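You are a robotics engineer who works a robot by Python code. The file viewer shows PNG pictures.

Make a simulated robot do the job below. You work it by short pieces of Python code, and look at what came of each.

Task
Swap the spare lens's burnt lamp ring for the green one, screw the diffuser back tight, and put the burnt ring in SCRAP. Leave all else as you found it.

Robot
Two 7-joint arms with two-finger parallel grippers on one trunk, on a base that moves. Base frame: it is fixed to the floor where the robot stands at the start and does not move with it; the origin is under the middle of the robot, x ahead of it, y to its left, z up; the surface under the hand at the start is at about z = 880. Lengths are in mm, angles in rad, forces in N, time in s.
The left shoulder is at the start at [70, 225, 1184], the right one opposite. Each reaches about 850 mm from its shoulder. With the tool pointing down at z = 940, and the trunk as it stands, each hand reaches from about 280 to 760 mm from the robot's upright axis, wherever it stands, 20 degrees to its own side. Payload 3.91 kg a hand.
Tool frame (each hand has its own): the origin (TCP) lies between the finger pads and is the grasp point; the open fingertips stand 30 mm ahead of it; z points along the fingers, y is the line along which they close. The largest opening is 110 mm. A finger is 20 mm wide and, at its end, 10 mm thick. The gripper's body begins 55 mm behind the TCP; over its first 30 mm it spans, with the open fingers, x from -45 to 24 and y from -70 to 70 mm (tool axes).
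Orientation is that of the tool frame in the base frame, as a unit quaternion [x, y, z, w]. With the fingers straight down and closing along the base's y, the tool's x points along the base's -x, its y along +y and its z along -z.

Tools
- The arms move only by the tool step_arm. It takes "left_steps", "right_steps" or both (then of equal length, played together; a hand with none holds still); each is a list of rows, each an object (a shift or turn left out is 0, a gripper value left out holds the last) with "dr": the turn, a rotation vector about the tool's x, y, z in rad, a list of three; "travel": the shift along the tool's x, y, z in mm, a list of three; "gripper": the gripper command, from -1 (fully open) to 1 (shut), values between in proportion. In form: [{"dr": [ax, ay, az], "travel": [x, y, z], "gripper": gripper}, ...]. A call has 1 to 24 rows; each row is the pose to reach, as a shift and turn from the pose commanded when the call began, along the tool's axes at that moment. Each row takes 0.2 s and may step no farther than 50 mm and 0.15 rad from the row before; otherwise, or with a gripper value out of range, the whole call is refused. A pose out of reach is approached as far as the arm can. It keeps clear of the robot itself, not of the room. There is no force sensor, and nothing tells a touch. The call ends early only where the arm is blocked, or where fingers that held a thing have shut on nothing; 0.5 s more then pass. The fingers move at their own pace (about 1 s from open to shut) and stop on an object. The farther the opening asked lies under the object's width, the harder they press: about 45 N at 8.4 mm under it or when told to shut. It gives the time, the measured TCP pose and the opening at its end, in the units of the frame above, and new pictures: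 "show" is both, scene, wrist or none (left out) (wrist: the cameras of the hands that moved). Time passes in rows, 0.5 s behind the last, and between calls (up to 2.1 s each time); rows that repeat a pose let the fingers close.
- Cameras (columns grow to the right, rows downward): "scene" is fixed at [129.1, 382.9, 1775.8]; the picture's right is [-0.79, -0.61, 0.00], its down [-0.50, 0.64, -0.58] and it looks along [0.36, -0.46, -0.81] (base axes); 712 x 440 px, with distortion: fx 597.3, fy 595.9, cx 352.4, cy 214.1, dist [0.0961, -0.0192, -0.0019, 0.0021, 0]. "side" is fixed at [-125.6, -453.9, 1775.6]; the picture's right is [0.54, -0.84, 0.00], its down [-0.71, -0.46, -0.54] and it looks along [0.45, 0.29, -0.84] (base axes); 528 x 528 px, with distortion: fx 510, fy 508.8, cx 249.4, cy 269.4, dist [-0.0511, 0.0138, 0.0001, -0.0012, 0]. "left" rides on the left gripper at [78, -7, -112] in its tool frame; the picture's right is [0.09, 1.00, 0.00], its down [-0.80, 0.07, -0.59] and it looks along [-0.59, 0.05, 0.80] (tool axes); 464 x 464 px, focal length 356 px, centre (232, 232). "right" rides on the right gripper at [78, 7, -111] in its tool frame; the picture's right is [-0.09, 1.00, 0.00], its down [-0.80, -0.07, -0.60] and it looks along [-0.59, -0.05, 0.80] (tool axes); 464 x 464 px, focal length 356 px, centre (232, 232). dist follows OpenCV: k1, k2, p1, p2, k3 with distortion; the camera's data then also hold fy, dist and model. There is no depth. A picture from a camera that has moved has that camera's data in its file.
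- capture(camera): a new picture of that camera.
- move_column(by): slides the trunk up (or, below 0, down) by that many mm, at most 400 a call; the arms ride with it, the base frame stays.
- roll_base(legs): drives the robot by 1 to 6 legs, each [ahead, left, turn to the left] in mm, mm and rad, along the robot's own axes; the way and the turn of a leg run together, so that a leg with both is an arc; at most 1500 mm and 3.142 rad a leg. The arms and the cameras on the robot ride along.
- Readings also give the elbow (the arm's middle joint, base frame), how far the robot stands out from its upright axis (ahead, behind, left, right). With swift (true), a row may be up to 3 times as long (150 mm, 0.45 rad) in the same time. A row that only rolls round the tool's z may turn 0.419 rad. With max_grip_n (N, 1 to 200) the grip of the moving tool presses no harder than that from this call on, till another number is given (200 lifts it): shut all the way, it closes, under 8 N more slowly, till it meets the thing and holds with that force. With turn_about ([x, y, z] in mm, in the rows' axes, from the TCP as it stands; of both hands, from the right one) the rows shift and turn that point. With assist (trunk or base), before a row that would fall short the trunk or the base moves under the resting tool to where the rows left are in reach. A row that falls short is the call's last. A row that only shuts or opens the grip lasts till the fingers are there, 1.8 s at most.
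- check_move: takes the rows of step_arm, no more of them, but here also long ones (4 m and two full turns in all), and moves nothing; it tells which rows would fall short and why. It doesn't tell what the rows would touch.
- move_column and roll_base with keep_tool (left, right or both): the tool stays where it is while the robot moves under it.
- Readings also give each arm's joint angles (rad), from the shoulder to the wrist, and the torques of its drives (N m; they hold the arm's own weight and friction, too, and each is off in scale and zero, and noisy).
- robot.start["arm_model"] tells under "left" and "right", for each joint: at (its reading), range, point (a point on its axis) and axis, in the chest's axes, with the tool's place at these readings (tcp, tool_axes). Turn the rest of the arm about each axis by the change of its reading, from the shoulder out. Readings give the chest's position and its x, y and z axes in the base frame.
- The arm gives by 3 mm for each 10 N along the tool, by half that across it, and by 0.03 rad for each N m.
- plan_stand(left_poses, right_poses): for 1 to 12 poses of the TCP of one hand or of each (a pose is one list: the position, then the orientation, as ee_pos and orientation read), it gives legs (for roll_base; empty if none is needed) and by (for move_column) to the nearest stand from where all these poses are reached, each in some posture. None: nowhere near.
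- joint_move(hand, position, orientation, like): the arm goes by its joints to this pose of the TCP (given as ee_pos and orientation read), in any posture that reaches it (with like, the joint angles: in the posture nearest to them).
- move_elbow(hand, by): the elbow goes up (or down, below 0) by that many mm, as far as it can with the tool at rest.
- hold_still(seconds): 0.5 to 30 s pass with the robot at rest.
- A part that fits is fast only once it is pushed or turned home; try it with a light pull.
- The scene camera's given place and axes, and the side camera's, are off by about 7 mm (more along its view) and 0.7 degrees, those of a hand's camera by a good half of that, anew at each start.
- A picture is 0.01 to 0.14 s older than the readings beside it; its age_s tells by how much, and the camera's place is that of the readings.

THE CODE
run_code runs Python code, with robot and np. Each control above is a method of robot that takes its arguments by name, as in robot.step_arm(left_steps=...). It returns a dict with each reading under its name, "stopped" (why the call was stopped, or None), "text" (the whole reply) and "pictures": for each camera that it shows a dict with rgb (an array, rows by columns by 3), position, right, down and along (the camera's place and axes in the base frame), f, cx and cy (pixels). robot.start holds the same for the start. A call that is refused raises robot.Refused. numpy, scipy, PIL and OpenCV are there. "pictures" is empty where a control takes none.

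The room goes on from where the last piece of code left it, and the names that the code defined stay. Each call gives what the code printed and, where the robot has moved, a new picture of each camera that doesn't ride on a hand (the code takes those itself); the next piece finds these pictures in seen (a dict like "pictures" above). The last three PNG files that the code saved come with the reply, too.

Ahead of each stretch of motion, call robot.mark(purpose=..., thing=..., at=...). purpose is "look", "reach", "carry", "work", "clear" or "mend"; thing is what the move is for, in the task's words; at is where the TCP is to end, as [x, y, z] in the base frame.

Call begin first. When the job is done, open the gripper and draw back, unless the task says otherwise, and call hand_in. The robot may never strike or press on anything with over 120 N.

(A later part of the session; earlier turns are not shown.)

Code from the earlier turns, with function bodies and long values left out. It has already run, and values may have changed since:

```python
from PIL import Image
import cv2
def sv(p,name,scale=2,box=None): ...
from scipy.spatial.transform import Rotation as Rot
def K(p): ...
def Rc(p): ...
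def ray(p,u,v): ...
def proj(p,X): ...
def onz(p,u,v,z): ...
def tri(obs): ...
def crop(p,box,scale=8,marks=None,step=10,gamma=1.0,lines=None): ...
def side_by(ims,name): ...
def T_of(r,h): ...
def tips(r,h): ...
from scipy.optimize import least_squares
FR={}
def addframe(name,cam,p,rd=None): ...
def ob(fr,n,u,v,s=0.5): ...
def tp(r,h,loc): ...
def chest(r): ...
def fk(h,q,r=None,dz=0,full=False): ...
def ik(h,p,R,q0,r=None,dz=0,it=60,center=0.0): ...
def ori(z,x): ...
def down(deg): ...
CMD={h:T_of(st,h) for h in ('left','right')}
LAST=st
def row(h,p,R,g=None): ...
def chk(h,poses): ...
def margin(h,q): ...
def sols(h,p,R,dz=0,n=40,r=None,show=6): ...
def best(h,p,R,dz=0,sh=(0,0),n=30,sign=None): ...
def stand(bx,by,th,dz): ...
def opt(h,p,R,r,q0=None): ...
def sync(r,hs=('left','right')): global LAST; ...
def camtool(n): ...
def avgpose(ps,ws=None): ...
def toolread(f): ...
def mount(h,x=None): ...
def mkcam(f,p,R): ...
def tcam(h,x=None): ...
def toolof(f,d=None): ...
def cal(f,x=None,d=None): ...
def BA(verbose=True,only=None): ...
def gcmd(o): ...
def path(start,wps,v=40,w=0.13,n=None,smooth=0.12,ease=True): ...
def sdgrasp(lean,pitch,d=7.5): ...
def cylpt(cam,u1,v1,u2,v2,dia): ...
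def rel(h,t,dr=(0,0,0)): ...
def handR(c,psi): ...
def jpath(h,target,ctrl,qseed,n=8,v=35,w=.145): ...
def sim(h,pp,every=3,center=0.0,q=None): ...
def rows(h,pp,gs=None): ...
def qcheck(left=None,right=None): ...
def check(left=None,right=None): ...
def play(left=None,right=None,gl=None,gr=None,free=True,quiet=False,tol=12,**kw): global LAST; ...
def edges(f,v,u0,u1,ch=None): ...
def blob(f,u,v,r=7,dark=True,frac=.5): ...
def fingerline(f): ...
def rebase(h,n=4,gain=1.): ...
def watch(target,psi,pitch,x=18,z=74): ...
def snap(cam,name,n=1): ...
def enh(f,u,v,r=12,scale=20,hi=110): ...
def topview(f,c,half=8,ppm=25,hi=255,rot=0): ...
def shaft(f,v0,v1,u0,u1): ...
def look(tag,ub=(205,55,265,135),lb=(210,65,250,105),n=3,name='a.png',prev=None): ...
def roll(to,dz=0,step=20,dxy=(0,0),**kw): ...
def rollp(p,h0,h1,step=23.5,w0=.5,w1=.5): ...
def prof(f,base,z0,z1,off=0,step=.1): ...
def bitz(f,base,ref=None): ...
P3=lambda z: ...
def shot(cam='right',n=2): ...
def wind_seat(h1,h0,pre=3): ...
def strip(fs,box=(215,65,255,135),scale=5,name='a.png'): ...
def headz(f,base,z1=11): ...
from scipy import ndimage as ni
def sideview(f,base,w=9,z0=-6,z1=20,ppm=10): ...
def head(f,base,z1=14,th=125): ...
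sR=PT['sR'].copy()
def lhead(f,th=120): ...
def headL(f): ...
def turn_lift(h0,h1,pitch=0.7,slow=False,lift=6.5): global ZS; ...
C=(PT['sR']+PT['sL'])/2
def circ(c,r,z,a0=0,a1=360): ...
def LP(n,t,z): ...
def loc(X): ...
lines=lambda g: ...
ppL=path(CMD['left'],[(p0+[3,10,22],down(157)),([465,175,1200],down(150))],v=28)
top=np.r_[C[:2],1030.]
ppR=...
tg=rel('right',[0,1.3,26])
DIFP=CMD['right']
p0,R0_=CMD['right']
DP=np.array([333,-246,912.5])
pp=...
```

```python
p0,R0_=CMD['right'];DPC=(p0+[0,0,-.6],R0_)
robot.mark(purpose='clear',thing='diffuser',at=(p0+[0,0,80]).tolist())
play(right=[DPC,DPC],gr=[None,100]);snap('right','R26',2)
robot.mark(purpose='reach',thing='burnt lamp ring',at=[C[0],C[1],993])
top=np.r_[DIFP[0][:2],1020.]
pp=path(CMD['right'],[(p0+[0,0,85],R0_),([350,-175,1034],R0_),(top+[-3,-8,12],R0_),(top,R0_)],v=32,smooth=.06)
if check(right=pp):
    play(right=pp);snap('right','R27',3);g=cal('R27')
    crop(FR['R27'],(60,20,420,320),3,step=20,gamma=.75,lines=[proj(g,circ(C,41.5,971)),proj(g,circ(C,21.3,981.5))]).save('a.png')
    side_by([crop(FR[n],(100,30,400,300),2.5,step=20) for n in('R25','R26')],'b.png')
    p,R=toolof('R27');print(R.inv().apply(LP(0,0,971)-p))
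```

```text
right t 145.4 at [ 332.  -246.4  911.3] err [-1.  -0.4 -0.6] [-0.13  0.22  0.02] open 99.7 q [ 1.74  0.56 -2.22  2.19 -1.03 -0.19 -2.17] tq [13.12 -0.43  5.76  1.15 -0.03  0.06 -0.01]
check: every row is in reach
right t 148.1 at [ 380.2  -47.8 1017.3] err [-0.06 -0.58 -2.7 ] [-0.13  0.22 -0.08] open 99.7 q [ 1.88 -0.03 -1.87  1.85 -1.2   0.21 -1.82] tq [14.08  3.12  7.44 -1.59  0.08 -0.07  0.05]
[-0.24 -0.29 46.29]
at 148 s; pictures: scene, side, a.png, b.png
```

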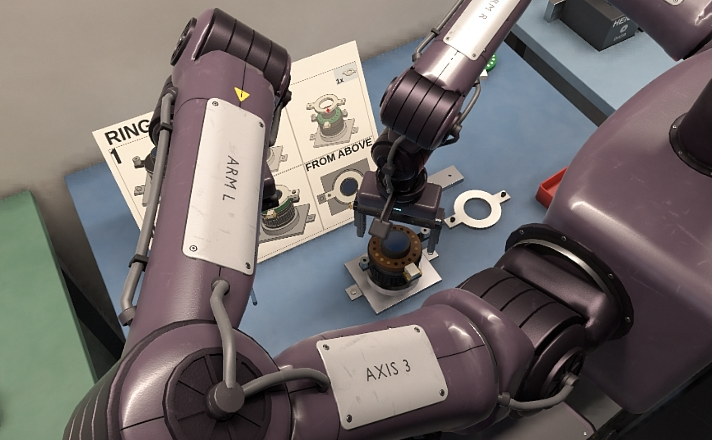

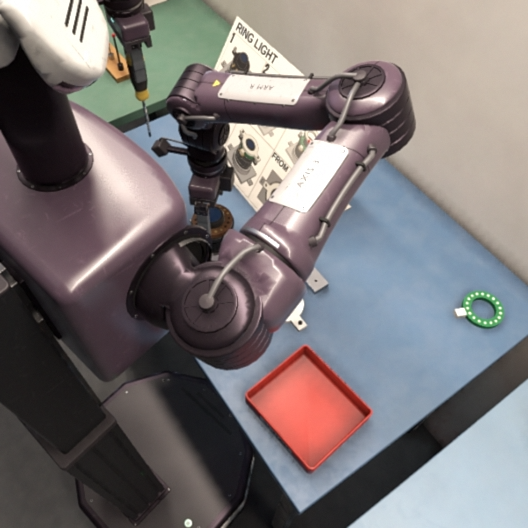

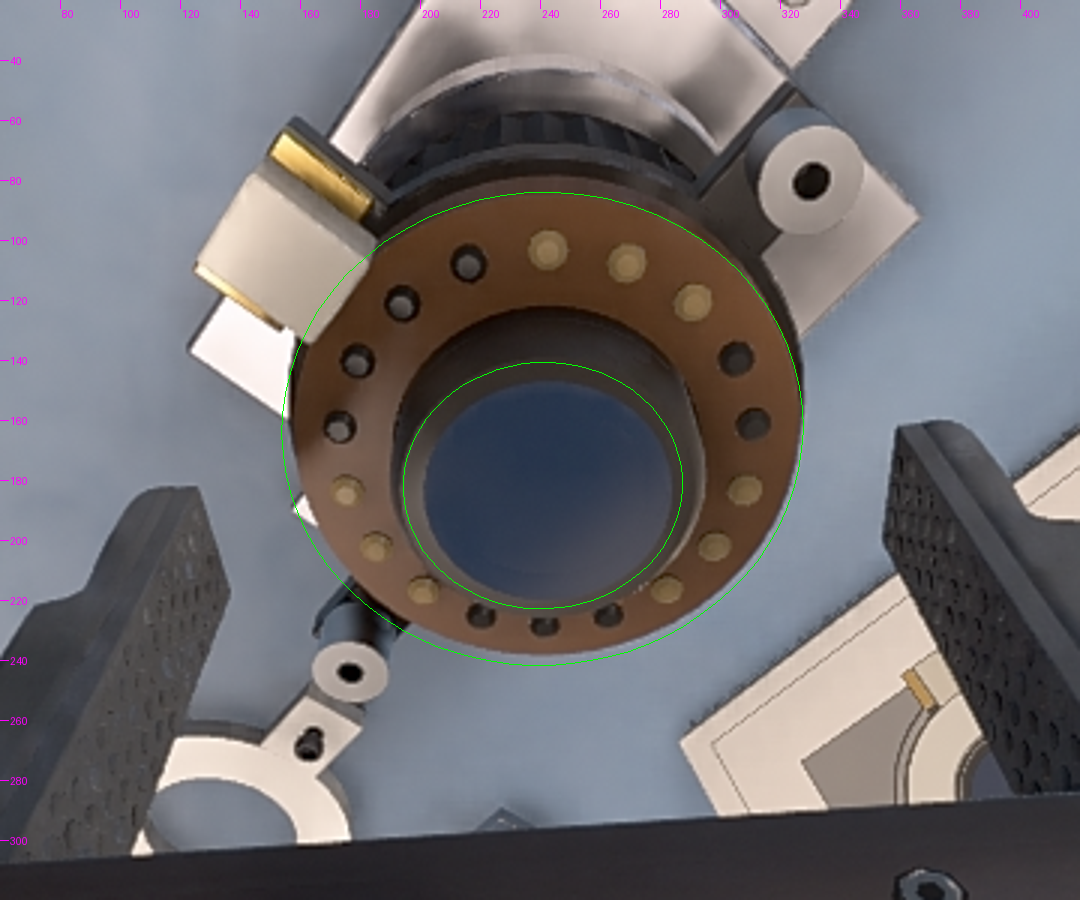

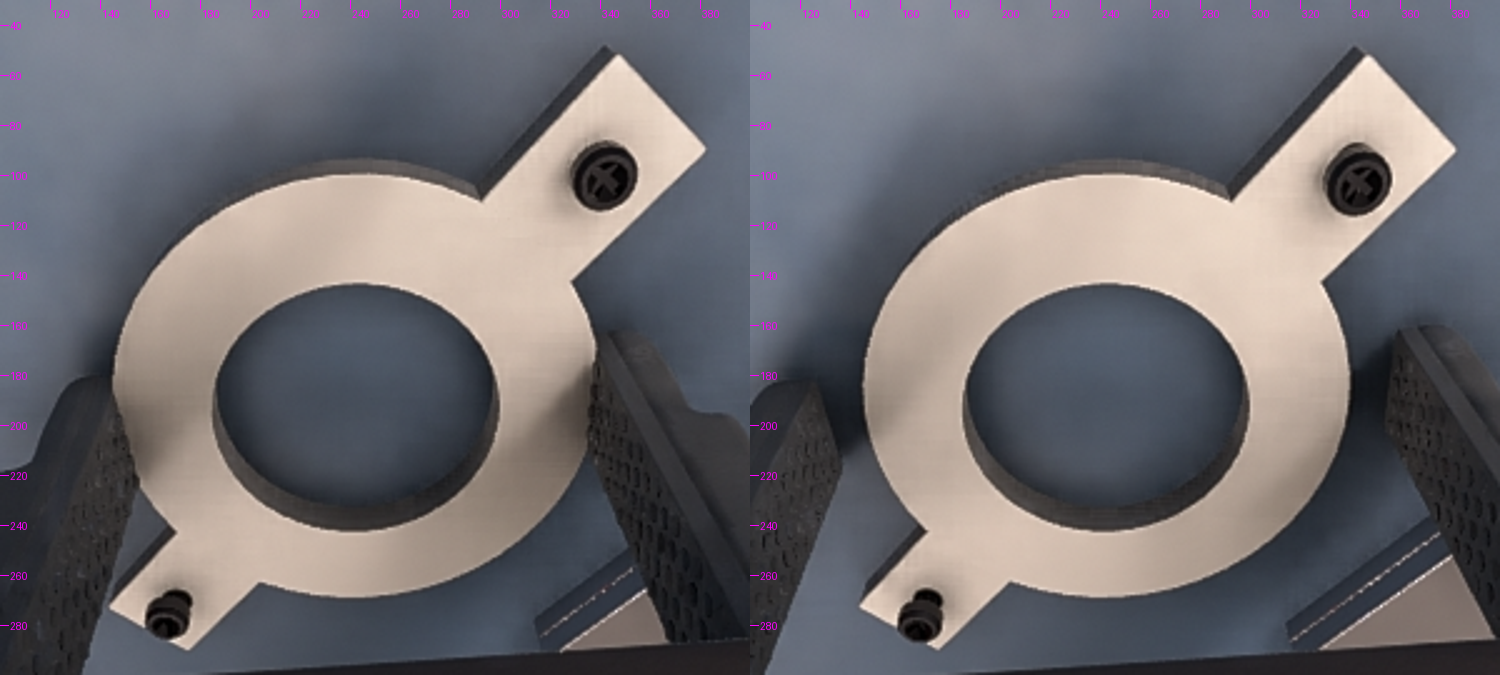

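```python
tc=tcam('right')
hl=blob('R27',330.5,80,10);hr=blob('R27',176.8,244.3,7);print(hl,hr)
def ont(u,v,z,cam=None):return onz(cam or tc,u,v,z)
for z in(44,45,46):
    a,b=ont(*hl[:2],z),ont(*hr[:2],z);print(z,(a+b)/2,np.linalg.norm(a-b),np.degrees(np.arctan2(*(a-b)[1::-1])))
def edgepts(f,cam,X,Nn,rng_=2.5):
    """strongest edge along the 3D normals Nn around model points X; returns pixels"""
    im=np.asarray(FR[f]['rgb'],np.float32);o=[];s=np.arange(-rng_,rng_,.05)
    for x,n in zip(X,Nn):
        uv=proj(cam,x+s[:,None]*n).astype(np.float32);pr=cv2.remap(im,uv[None,:,0]-.5,uv[None,:,1]-.5,cv2.INTER_CUBIC)[0]
        d=np.linalg.norm(pr[12:]-pr[:-12],axis=1);o.append(uv[d.argmax()+6])
    return np.array(o)
def fitcirc(f,c,r,angs,cam=None,rng_=2.5):
    cam=cam or tc;a=np.radians(angs);Nn=np.c_[np.cos(a),np.sin(a),0*a];uv=edgepts(f,cam,np.array(c)+r*Nn,Nn,rng_)
    X=np.array([onz(cam,u,v,c[2]) for u,v in uv])
    s=least_squares(lambda x:np.linalg.norm(X[:,:2]-x[:2],axis=1)-x[2],[c[0],c[1],r],loss='cauchy',f_scale=.15);return s.x,np.median(np.abs(s.fun))
for z in(47,48,49,50):print(z,fitcirc('R27',[0,.5,z],41.3,np.r_[-25:25:4,65:200:4,250:290:4]))
g=cal('R15');crop(FR['R15'],(230,80,345,170),8,lines=[proj(g,circ(C,41.5,968.3,-95,-40)),proj(g,circ(C,41.5,960.3,-95,-40)),proj(g,circ(C,43.5,960.3,-95,-40)),proj(g,circ(C,41.5,972.3,-95,-40))],gamma=.6).save('a.png')
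```

```text
(np.float64(330.55289088260105), np.float64(80.57156276359174), np.float64(12.399341717477219)) (np.float64(176.85560846560847), np.float64(244.35899470899471), np.float64(7.463526651802308))
44 [ 0.69  0.51 44.  ] 110.02358595006359 44.89258124420981
45 [ 0.17  0.5  45.  ] 110.74650802959536 44.8925812442098
46 [-0.35  0.48 46.  ] 111.46943010912715 44.8925812442098
47 (array([ 1.62,  0.24, 41.44]), np.float64(0.21387598644385264))
48 (array([ 1.13,  0.24, 41.72]), np.float64(0.20222325614015801))
49 (array([-0.17,  0.38, 41.26]), np.float64(0.27897402139904415))
50 (array([-0.89,  0.48, 41.32]), np.float64(0.1171572967166199))
at 148 s; pictures: a.png
```

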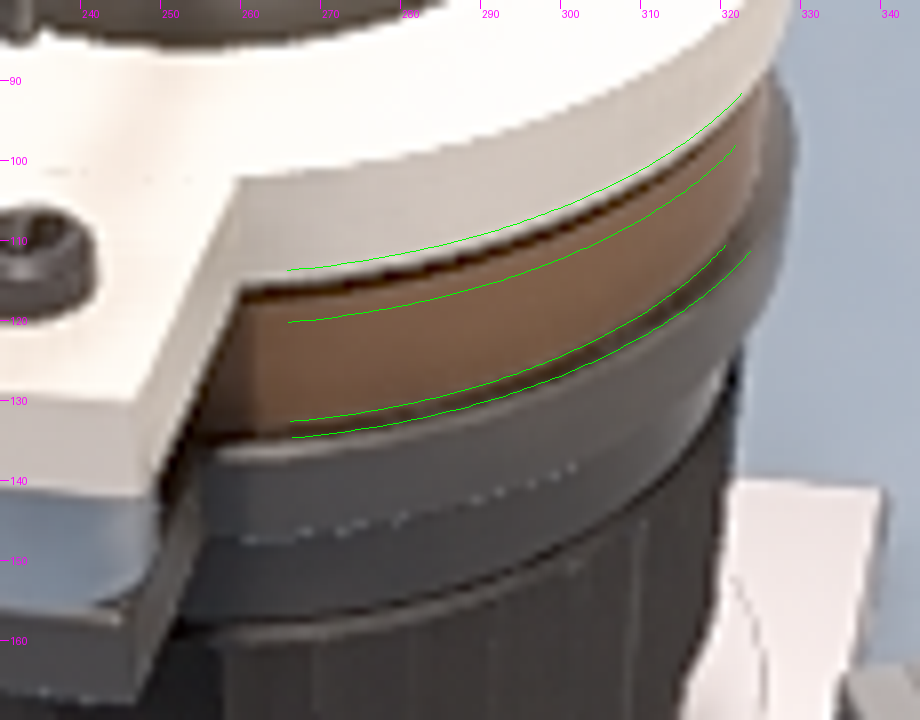

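```python
tg=rel('right',[-.4,.4,26.6])
pp=path(CMD['right'],[tg],v=10)
play(right=pp+[tg],gr=[94]*len(pp)+[0],max_grip_n=35)
snap('right','R28',3);RINGP=CMD['right']
robot.mark(purpose='carry',thing='burnt lamp ring',at=[190,-400,918])
p0,R0_=CMD['right']
play(right=[(p0+[0,0,z],R0_) for z in(2,5,9,15,23,32,38)])
snap('right','R29',3)
side_by([crop(FR[n],(100,30,400,300),2.5,step=20,gamma=.75) for n in('R28','R29')],'a.png')
snap('side','D29',4);snap('scene','S29',4)
side_by([crop(FR['D29'],(235,335,385,480),6),crop(FR['S0'],(525,135,650,250),5)],'b.png')
```

```text
right t 150.6 at [381.1 -47.2 992.7] err [ 0.32  0.24 -0.7 ] [-0.13  0.22  0.02] open 78.5 q [ 1.83 -0.05 -1.91  1.83 -1.17  0.17 -1.83] tq [13.66  2.71  7.06 -1.3   0.23 -0.17  0.  ]
right t 152.3 at [ 380.2  -47.7 1031.8] err [-0.58 -0.26  0.4 ] [-0.1   0.06  0.02] open 78.5 q [ 1.9  -0.02 -1.84  1.85 -1.22  0.24 -1.82] tq [13.78  2.5   7.1  -2.55 -0.1   0.12 -0.04]
at 152 s; pictures: scene, side, a.png, b.png
```

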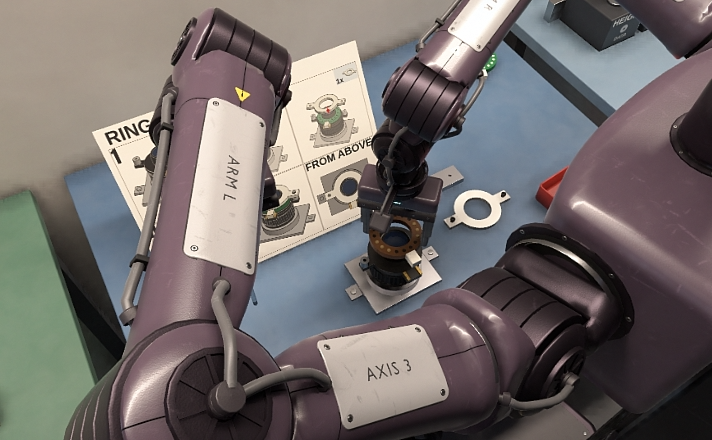

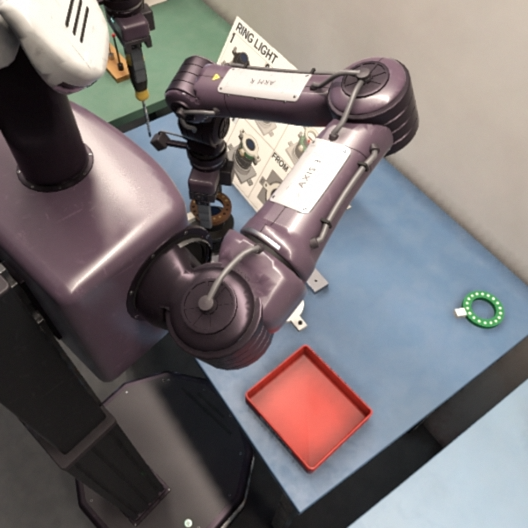

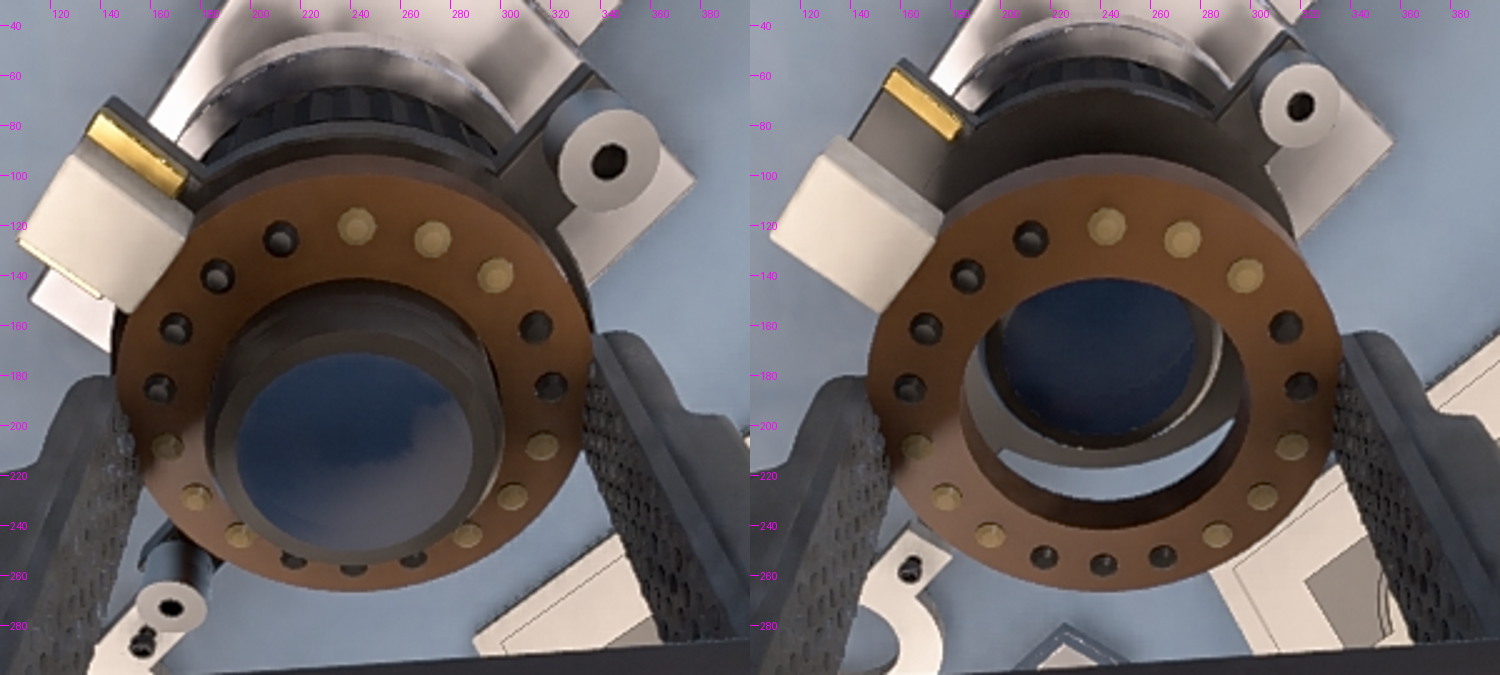

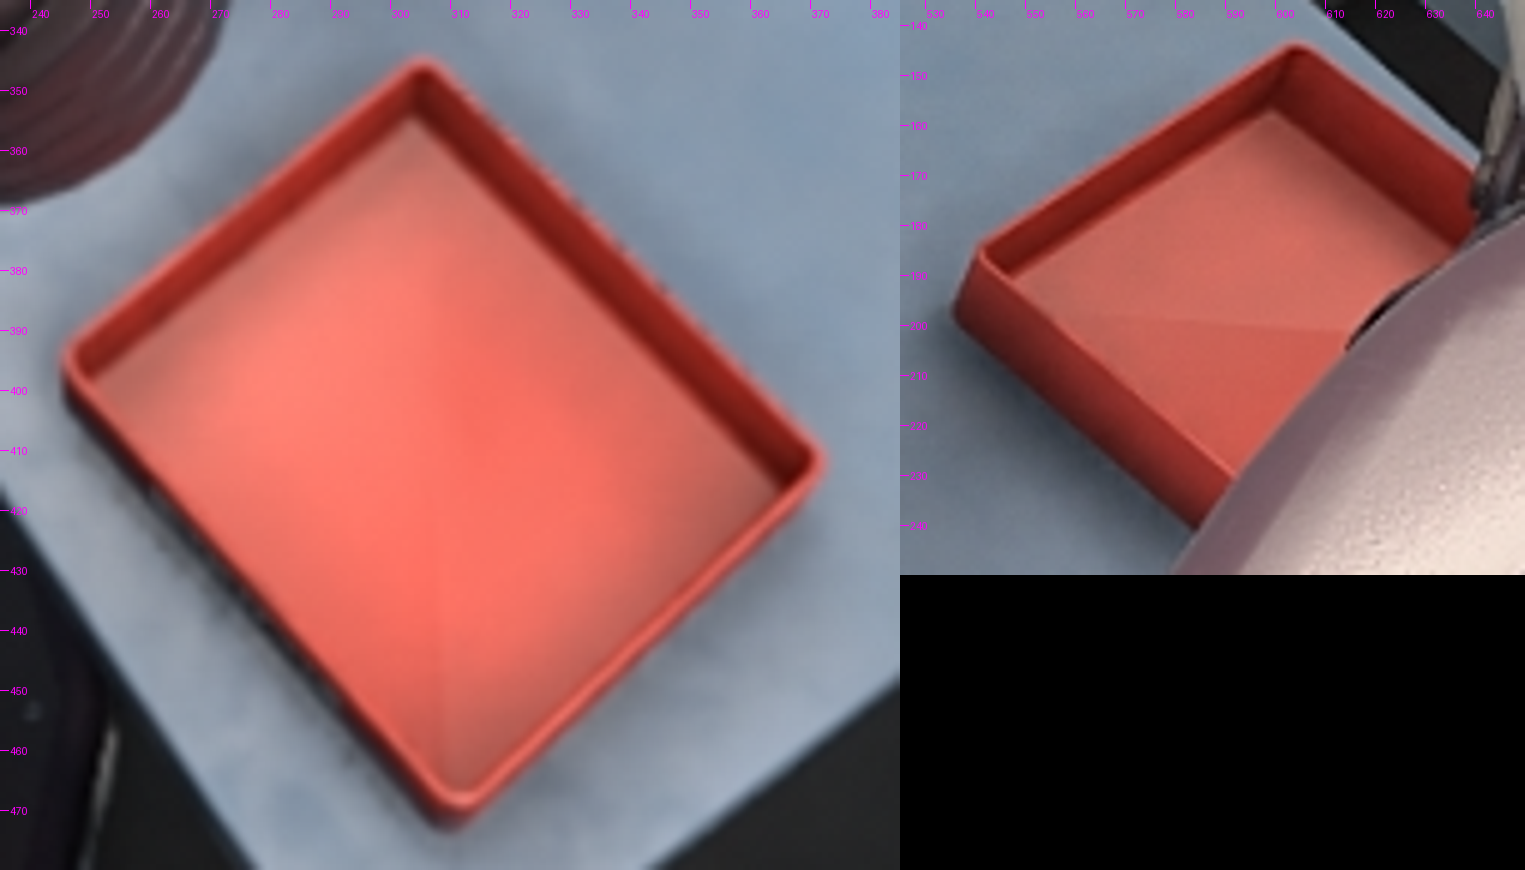

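```python
D_=cal('D29');cs=np.array([onz(D_,u,v,913) for u,v in [(305.3,344),(373,412),(311.5,471.5),(244.5,394.5)]]);print(cs,cs.mean(0))
print(tri([(D_,304,354.5),(cal('S0'),547.5,190.7)]),tri([(D_,364.3,416.5),(cal('S0'),599,156.7)]),tri([(D_,305.3,346),(cal('S0'),541.5,185.5)]))
TC=cs.mean(0);tn=(cs[0]+cs[1]-cs[2]-cs[3]);tn/=np.linalg.norm(tn);tt=np.array([-tn[1],tn[0],0]);print(np.degrees(np.arctan2(tn[1],tn[0])))
def rz(dz):
    r=dict(LAST);r['chest position']=(np.array(LAST['chest position'])+[3,0,dz]).tolist();return r
TP=TC+12*tn-18*tt
for dz in(0,30,60,90):
    print(dz,[ '%.2f'%opt('right',np.r_[TP[:2],z],down(28),rz(dz),[1.8,1.2,-2.4,2.3,-1.2,-.4,-1])[0] for z in(917,960)],'green %.2f'%opt('right',[541,-594,913],down(88),rz(dz),[1.6,.6,-2.2,.8,-1.1,.4,-2.8])[0],'lens %.2f'%opt('right',[380,-48,993],down(112),rz(dz),LAST['right_joint angles'])[0])
def topath(R):
    p0=CMD['right'][0]
    return path(CMD['right'],[([375,-170,1032],down(80)),([315,-350,1000],down(35)),(np.r_[TP[:2],958],R),(np.r_[TP[:2],918],R)],v=35,smooth=.05)
print(qcheck(right=topath(down(28))))
for tilt in(5,8):
    R=Rot.from_rotvec(np.radians(tilt)*np.array([.7,.7,0]))*down(28);print(R.apply([0,0,1]),qcheck(right=topath(R)))
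```

```text
[[ 267.7  -332.5   913.  ]
 [ 220.06 -494.03  913.  ]
 [  77.08 -453.07  913.  ]
 [ 125.97 -291.3   913.  ]] [ 172.7  -392.72  913.  ]
(array([ 250.49, -340.19,  907.74]), [0.04, 0.04]) (array([ 215.03, -485.89,  887.88]), [0.66, 0.66]) (array([ 262.29, -335.32,  918.29]), [0.44, 0.44])
-16.098741620943503
0 ['0.04', '-0.07'] green 0.31 lens 0.35
30 ['0.11', '0.01'] green 0.32 lens 0.34
60 ['0.18', '0.08'] green 0.32 lens 0.33
90 ['0.27', '0.15'] green 0.30 lens 0.33
right hand would fall short: row 13, 14, 15, 16, 17 (row 13: joint 4 at its end (1 is at the shoulder); short by 3.0 mm and 0.0 rad; another posture of the arm reaches the last pose; with assist the robot looks for a place from which the rows are in reach)
[-0.06  0.06 -1.  ] right hand would fall short: row 15 (row 15: joint 4, 5 at its end (1 is at the shoulder); short by 23.0 mm and 0.017 rad; another posture of the arm reaches the last pose; with assist the robot looks for a place from which the rows are in reach)
[-0.1   0.1  -0.99] every row is in reach
at 152 s; pictures: scene, side
```

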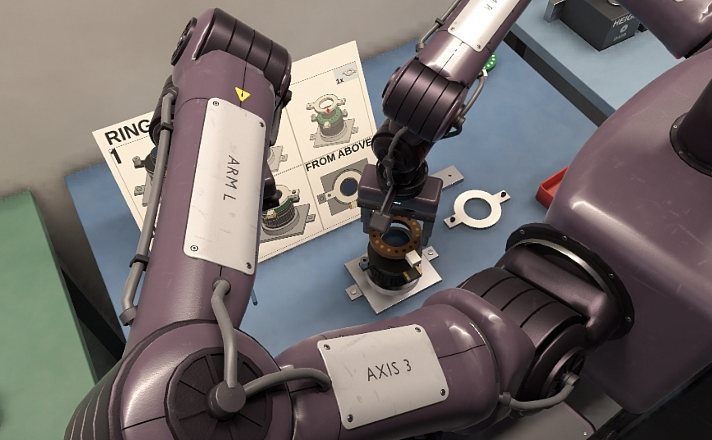

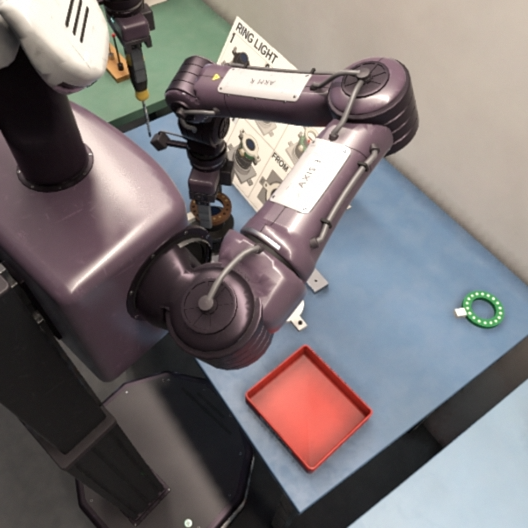

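```python
TC=TC+[-1.4,-.3,0];TP=TC+11*tn-18*tt
def tilt(a,hd):return Rot.from_rotvec(np.radians(a)*np.array([.7,.7,0]))*down(hd)
w1=[([375,-170,1032],down(106)),([325,-405,988],down(88))]
w2=[([240,-420,978],tilt(6,55)),(np.r_[TP[:2],968],tilt(9,29)),(np.r_[TP[:2],922],tilt(2,29))]
pp1=path(CMD['right'],w1,v=38);pp2=path(pp1[-1],w2,v=22,smooth=.05)
if check(right=pp1+pp2):
    robot.mark(purpose='carry',thing='burnt lamp ring',at=[TP[0],TP[1],918])
    play(right=pp1);snap('right','R30',3);crop(FR['R30'],(0,0,464,320),2.5,step=50,gamma=.8).save('a.png')
```

```text
check: every row is in reach
right t 155.3 at [ 324.9 -405.6  988.4] err [-0.1 -0.6  0.4] [-0.32  0.17  0.22] open 78.5 q [ 2.04  1.25 -2.25  2.28 -1.31 -0.04 -2.31] tq [ 9.4  -4.01  6.52  0.22 -0.16  0.    0.04]
at 155 s; pictures: scene, side, a.png
```

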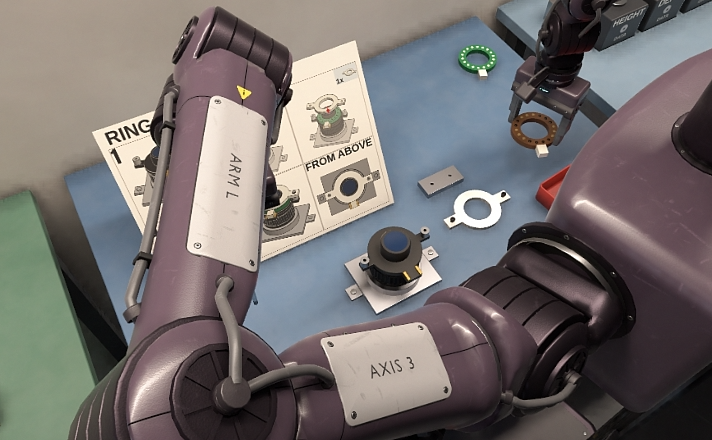

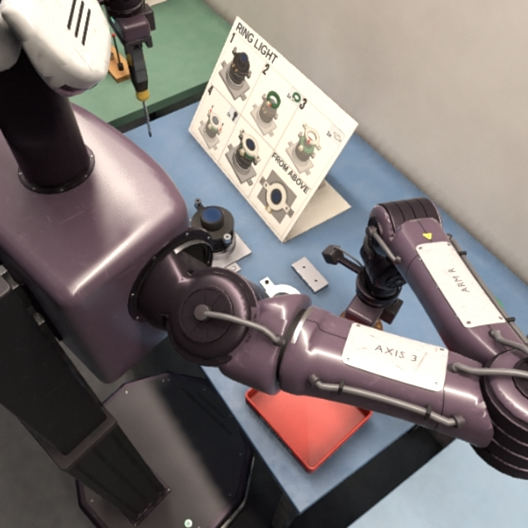

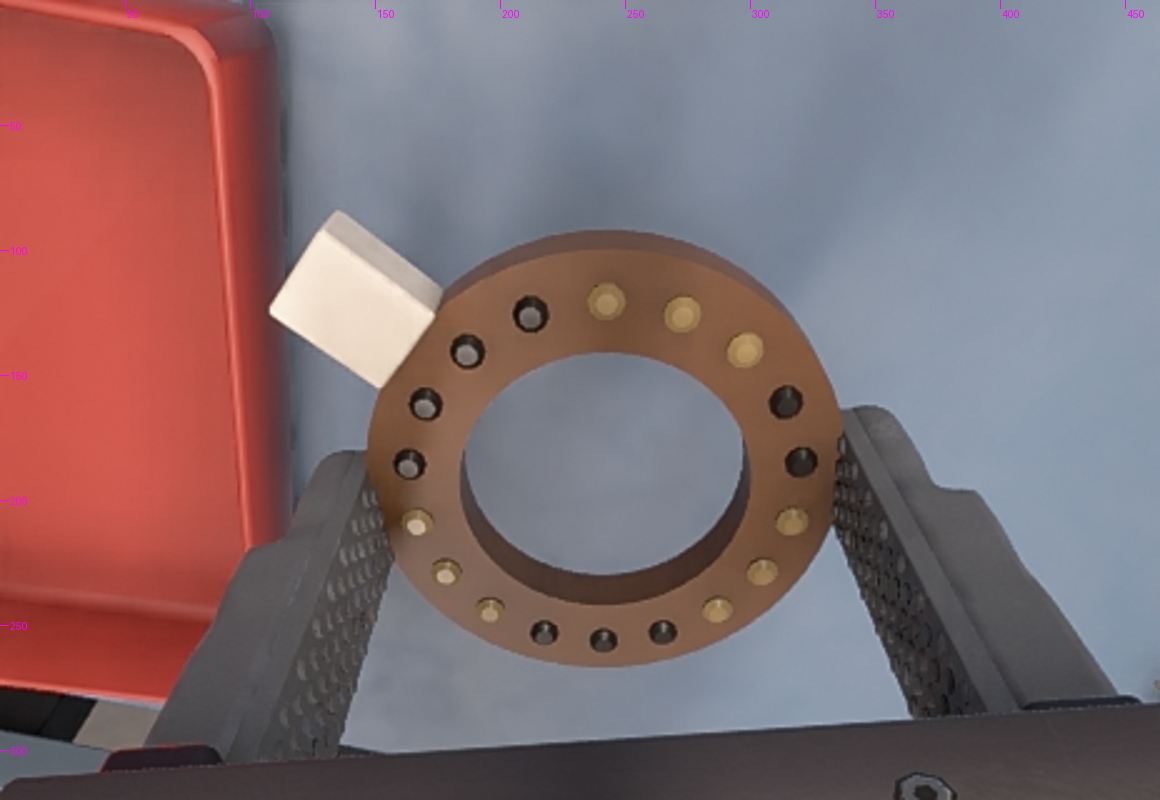

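```python
acc=np.mean([np.asarray(FR[n]['rgb'],float) for n in('D0','D1','D5','D29','D29','D29')],0).astype(np.float32)
a_,b_=onz(D_,244.5,394.5,917),onz(D_,311.5,471.5,917)
U,V=np.meshgrid(np.linspace(0,1,800),np.linspace(935,850,300));X=a_+(b_-a_)*U.reshape(-1,1);X[:,2]=V.ravel()
uv=proj(D_,X).reshape(300,800,2).astype(np.float32)-.5
Image.fromarray((np.clip(cv2.remap(acc,uv[...,0],uv[...,1],cv2.INTER_CUBIC)/160,0,1)*255).astype(np.uint8)).save('b.png')
play(right=pp2);snap('right','R31',3);crop(FR['R31'],(0,0,464,320),2.5,step=50,gamma=.8).save('a.png')
```

```text
right t 158.9 at [ 177.5 -414.3  921.9] err [ 0.62 -0.93 -0.1 ] [0.2  0.2  0.07] open 78.5 q [ 1.49  1.79 -2.08  2.49 -1.19 -0.41 -1.64] tq [1.96 0.52 4.15 2.79 0.01 0.03 0.01]
at 159 s; pictures: scene, side, b.png, a.png
```

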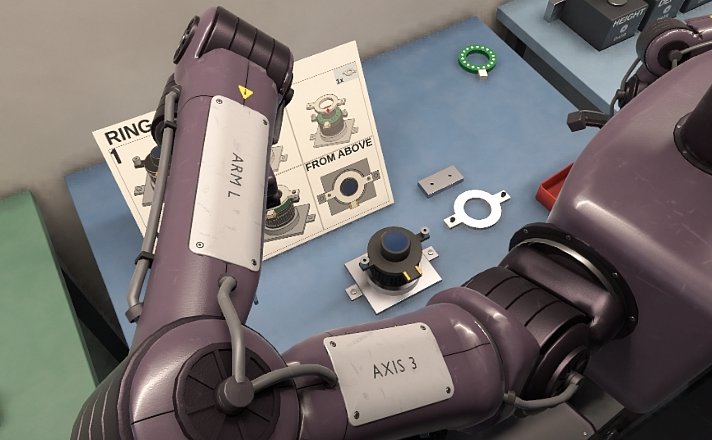

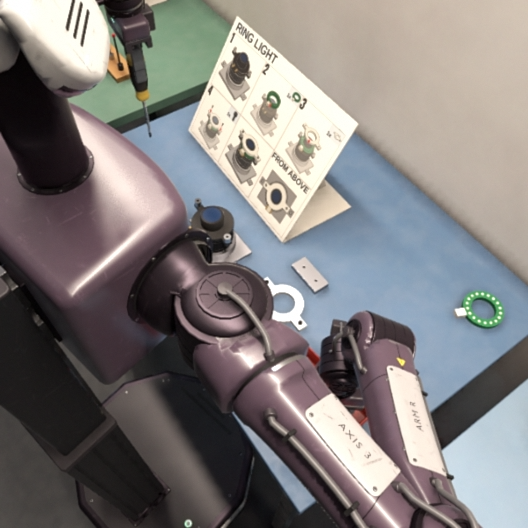

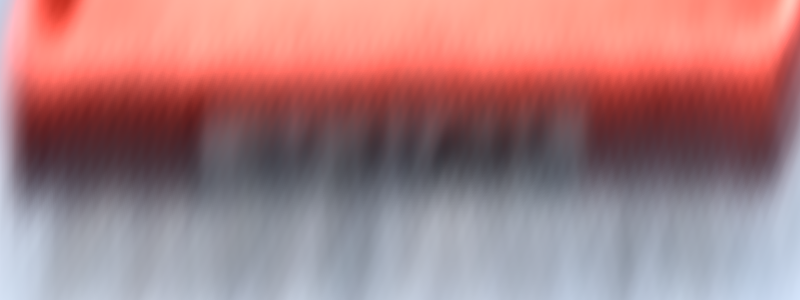

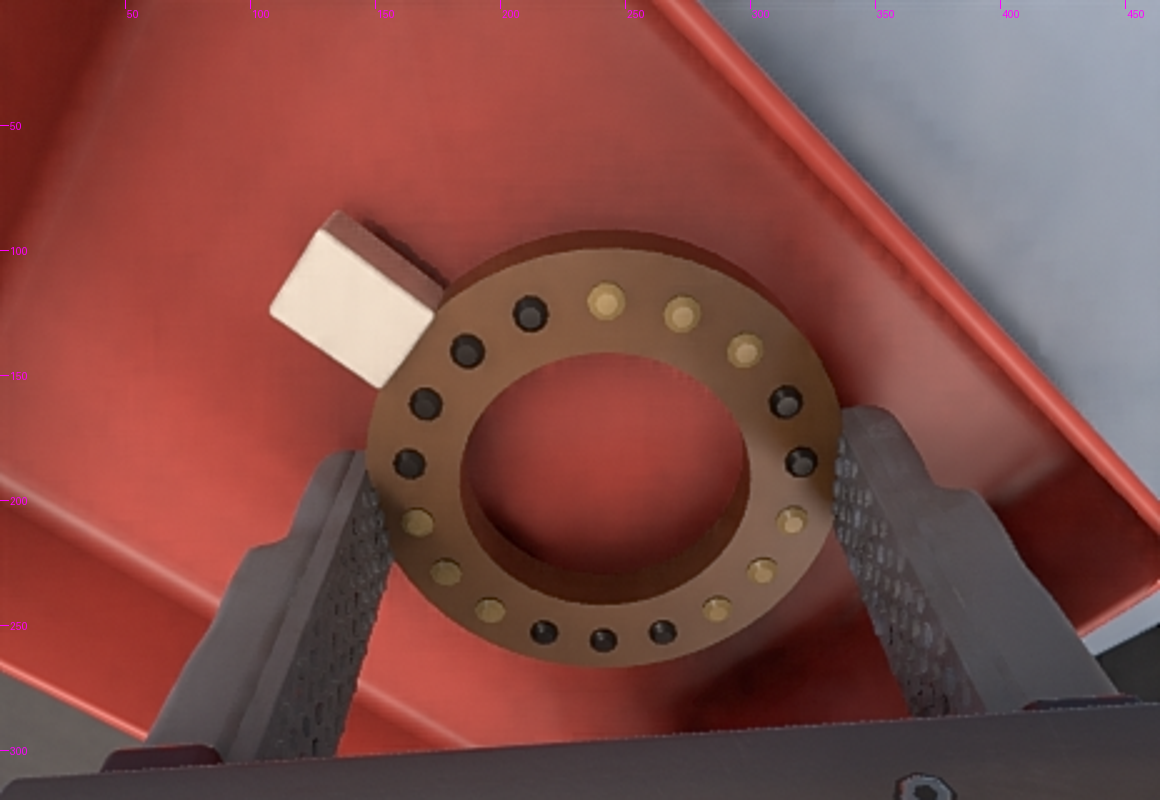

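```python
gc=onz(cal('D0'),484,308.4,891.5);gt=onz(cal('D0'),460.8,311.8,892);gt2=onz(cal('S0'),400+583/7,60+88/7,892)
a=np.asarray(FR['S29']['rgb'],float)[40:80,450:505];m=(a[...,1]-a[...,0]>25)&(a[...,1]-a[...,2]>10);m=cv2.convexHull(np.argwhere(m)[:,::-1].astype(np.int32));M=cv2.moments(m)
gc2=onz(cal('S29'),450.5+M['m10']/M['m00'],40.5+M['m01']/M['m00'],886.5);print(gc,gc2,gt,gt2)
gc=(gc+gc2)/2;gt=(gt+gt2)/2;ga=np.degrees(np.arctan2(*(gt-gc)[1::-1]));print(ga)
p0,R0_=CMD['right'];dn=(p0+[0,0,-3.5],tilt(1,29))
play(right=[dn,dn],gr=[None,96])
snap('right','R32',2)
robot.mark(purpose='reach',thing='green lamp ring',at=[gc[0],gc[1],914])
pp=path(CMD['right'],[(np.r_[TP[:2],966],tilt(9,29)),([250,-445,975],tilt(6,38)),(np.r_[gc[:2]+[-40,20],965],down(ga-49)),(np.r_[gc[:2],938],down(ga-45))],v=36,smooth=.04)
if check(right=pp):
    play(right=pp,gr=[96]*4+[102]);snap('right','R33',3)
side_by([crop(FR[n],(90,30,400,300),2.5,step=20,gamma=.75) for n in('R32','R33')],'a.png')
```

```text
[ 539.67 -592.13  891.5 ] [ 511.19 -595.97  886.5 ] [ 506.16 -555.07  892.  ] [ 506.67 -554.01  892.  ]
115.70563092449053
right t 159.8 at [ 177.3 -413.5  918.5] err [ 0.42 -0.13  0.  ] [-0.21  0.14  0.08] open 96.1 q [ 1.48  1.79 -2.09  2.49 -1.17 -0.45 -1.64] tq [ 2.02  1.59  4.12  3.2  -0.04  0.06 -0.02]
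check: every row is in reach
right t 163.1 at [ 526.3 -594.6  938.1] err [ 0.87 -0.55  0.1 ] [ 0.32 -0.05  0.33] open 102.4 q [ 1.58  0.8  -2.01  0.94 -1.22  0.26 -2.79] tq [18.45  0.3   5.86 -2.14  0.09 -0.02  0.04]
at 163 s; pictures: scene, side, a.png
```

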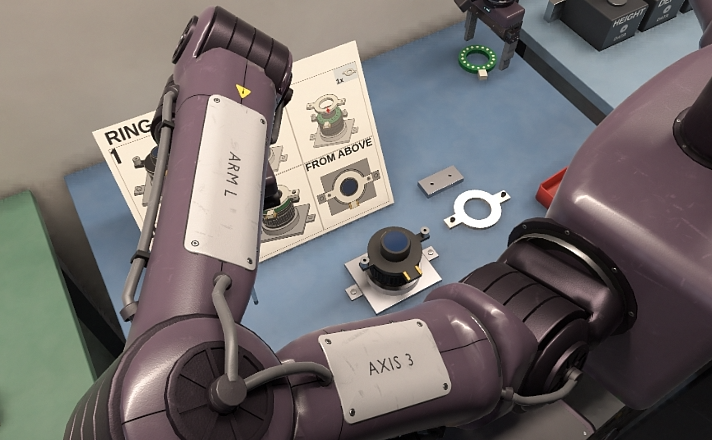

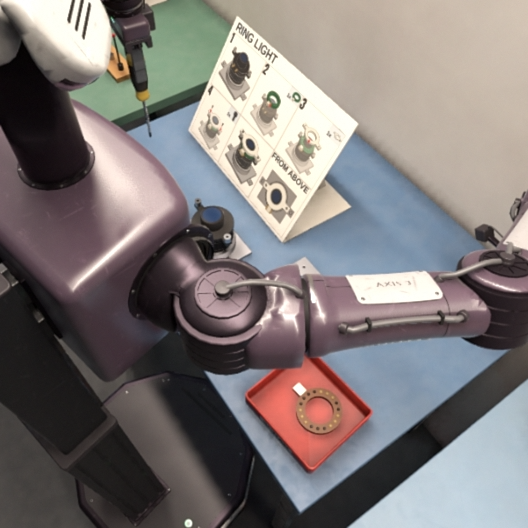

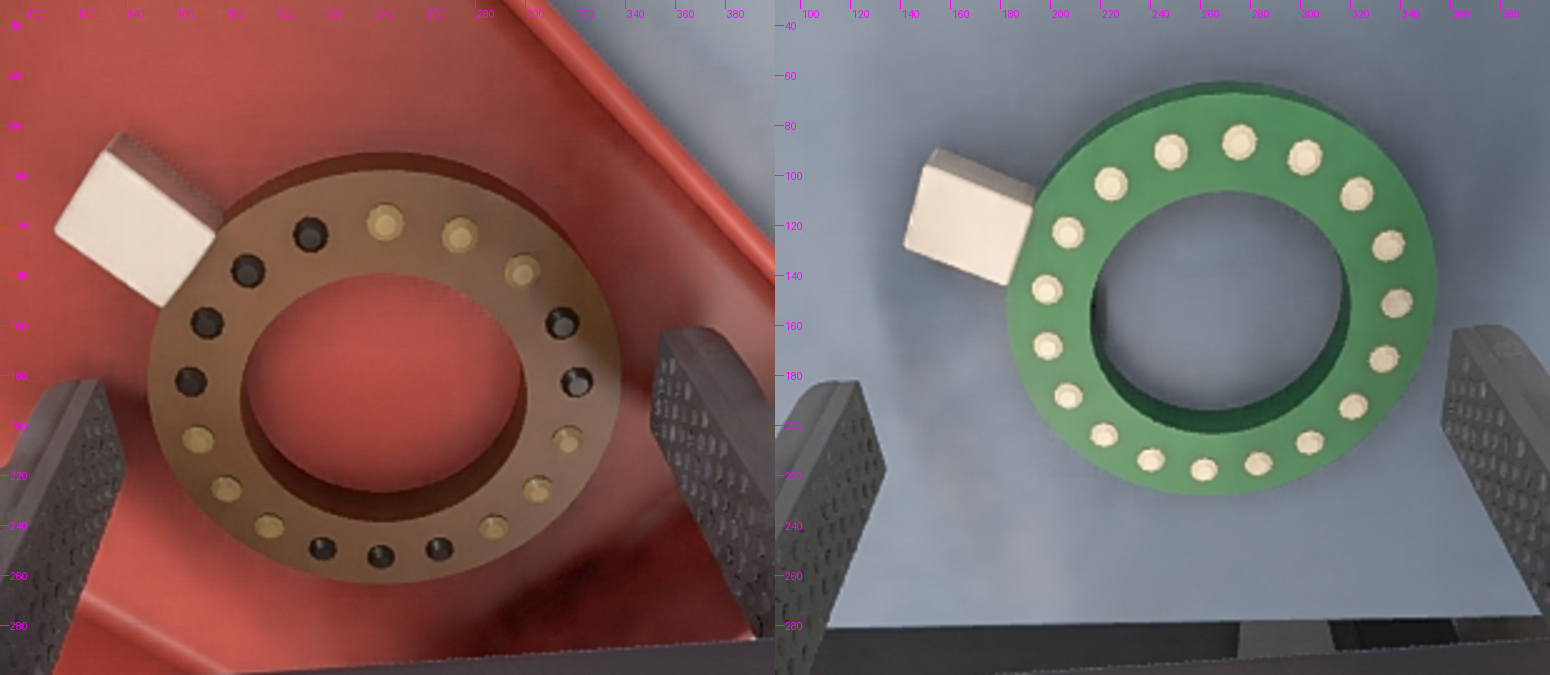

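```python
def cblob(f,u,v,r=9):
    a=np.asarray(FR[f]['rgb'],np.float32);k=4;u0,v0=int(u-r),int(v-r)
    s=cv2.resize(a[v0:v0+2*r+1,u0:u0+2*r+1],None,fx=k,fy=k,interpolation=cv2.INTER_CUBIC)
    ch=s[...,0];yy,xx=np.mgrid[:ch.shape[0],:ch.shape[1]];rr=np.hypot(xx/k+u0-u,yy/k+v0-v)
    m=ch>(np.median(ch[rr<2.5])*.4+.6*np.median(ch[(rr>r-1)&(rr<r)]));lab,n=ni.label(m);y,x=np.nonzero(lab==lab[int((v-v0)*k),int((u-u0)*k)])
    return u0+(x.mean()+.5)/k,v0+(y.mean()+.5)/k
def ledpts(x,RL):
    a=np.radians(np.arange(18)*20.);return Rot.from_rotvec([x[4],x[5],0]).apply(np.c_[RL*np.cos(a+x[3]),RL*np.sin(a+x[3]),0*a])+x[:3]
def fitleds(f,x0,RL=32.75,cam=None):
    cam=cam or tc;x=np.array(x0,float)
    for it in range(2):
        uv=np.array([cblob(f,u,v,9 if v<215 else 7) for u,v in proj(cam,ledpts(x,RL))])
        s=least_squares(lambda x:(proj(cam,ledpts(x,RL))-uv).ravel(),x,loss='cauchy',f_scale=.4);x=s.x
    return x,np.median(np.abs(s.fun))
l0=ont(275.7,87,46);c0=ont(267.5,158,46);a0=np.arctan2(*(l0-c0)[1::-1])
x,e=fitleds('R33',[*c0,a0,0,0]);print(x[:3],np.degrees(x[3:]),e)
print(fitcirc('R33',[x[0],x[1],x[2]+.5],41,np.r_[70:280:4]),fitcirc('R33',[x[0],x[1],x[2]+.5],24.5,np.r_[-60:60:4]))
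for f,cc,z,pts in[('R33',x[:3],x[2],[(149,96.5),(141.3,128)]),('R29',None,22.5,[(127.5,91.5),(107.7,124.3)])]:
    if cc is None:
        fc=fitcirc('R30',[0,0,23],41,np.r_[110:250:4,55:75:4,285:300:4]);fi=fitcirc('R30',[0,0,23],24.5,np.r_[-60:60:4]);print(fc,fi);cc=np.r_[fc[0][:2],z];print('led0',np.degrees(np.arctan2(*(ont(242.5,120.5,z)-cc)[1::-1])),np.linalg.norm(ont(242.5,120.5,z)-ont(241.3,256,z))/2,np.linalg.norm(ont(163.7,185.3,z)-ont(320.5,184.5,z))/2/np.sin(np.radians(80)))
    m=np.mean([ont(u,v,z) for u,v in pts],0)-cc;print(f,'tab',np.degrees(np.arctan2(m[1],m[0])),np.linalg.norm(m))
```

```text
[ 6.25 13.04 45.87] [ 7.68 -0.06 -0.44] 0.02487960001722911
(array([ 6.1 , 13.16, 39.91]), np.float64(0.1105239069343753)) (array([ 6.54, 13.02, 24.38]), np.float64(0.04374942451887698))
R33 tab -62.49449099750741 58.68706022156531
(array([ 1.23,  0.08, 40.48]), np.float64(0.04354772930618722)) (array([ 1.38, -0.02, 24.79]), np.float64(0.04131335049146578))
led0 4.554633328497916 32.98928546839441 33.157066879270225
R29 tab -45.46297831159626 59.42859163728969
at 163 s; pictures: none, as the robot has not moved
```

```python
dr=[0,0,-np.radians(10.5)]
tg=rel('right',[5.6,13.1,24.3],dr)
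pp=path(CMD['right'],[rel('right',[5.6,13.1,10],dr),tg],v=10,w=.09)
if check(right=pp):
    play(right=pp+[tg],gr=[100]*len(pp)+[0]);snap('right','R34',2)
    robot.mark(purpose='carry',thing='green lamp ring',at=[C[0],C[1],993])
    p0,R0_=CMD['right'];x,e=fitleds('R34',[.8,0,21.5,np.radians(18.2),0,0]);print(x[:3],np.degrees(x[3:]),e)
    hd=112+(np.degrees(x[3])-20-4.55)
    top=np.r_[RINGP[0][:2],1021.]
    pp=path(CMD['right'],[(p0+[0,0,40],R0_),([480,-450,1010],down(82)),([385,-190,1038],down(100)),(top+[-2,-10,14],down(hd)),(top,down(hd))],v=38,smooth=.05)
    pp=[(p0+[0,0,4],R0_)]+pp
    if e<.3 and check(right=pp):
        play(right=pp);snap('right','R35',3)
        x,e=fitleds('R35',x);print(x[:3],np.degrees(x[3:]),e,hd)
        side_by([crop(FR[n],(90,30,400,300),2.5,step=20,gamma=.75) for n in('R34','R35')],'a.png')
```

```text
check: every row is in reach
right t 166.9 at [ 540.7 -595.2  914.4] err [ 1.05 -2.11  0.7 ] [0.   0.   0.03] open 80.1 q [ 1.53  0.7  -2.06  0.81 -1.16  0.33 -2.97] tq [19.77  0.89  4.7  -3.01 -0.12  0.06  0.  ]
[ 2.19 -0.02 21.96] [17.85 -0.07 -0.33] 0.03327223131117307
check: every row is in reach
right t 171.3 at [ 380.3  -45.8 1021.7] err [-0.48  1.64  0.7 ] [-0.04  0.32  0.06] open 80.1 q [ 1.89 -0.04 -1.87  1.84 -1.19  0.22 -1.7 ] tq [13.81  2.16  7.48 -2.34 -0.09  0.11  0.01]
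[ 2.21  0.04 21.91] [17.86 -0.04 -0.32] 0.04344373947339619 105.30177764231459
at 171 s; pictures: scene, side, a.png
```

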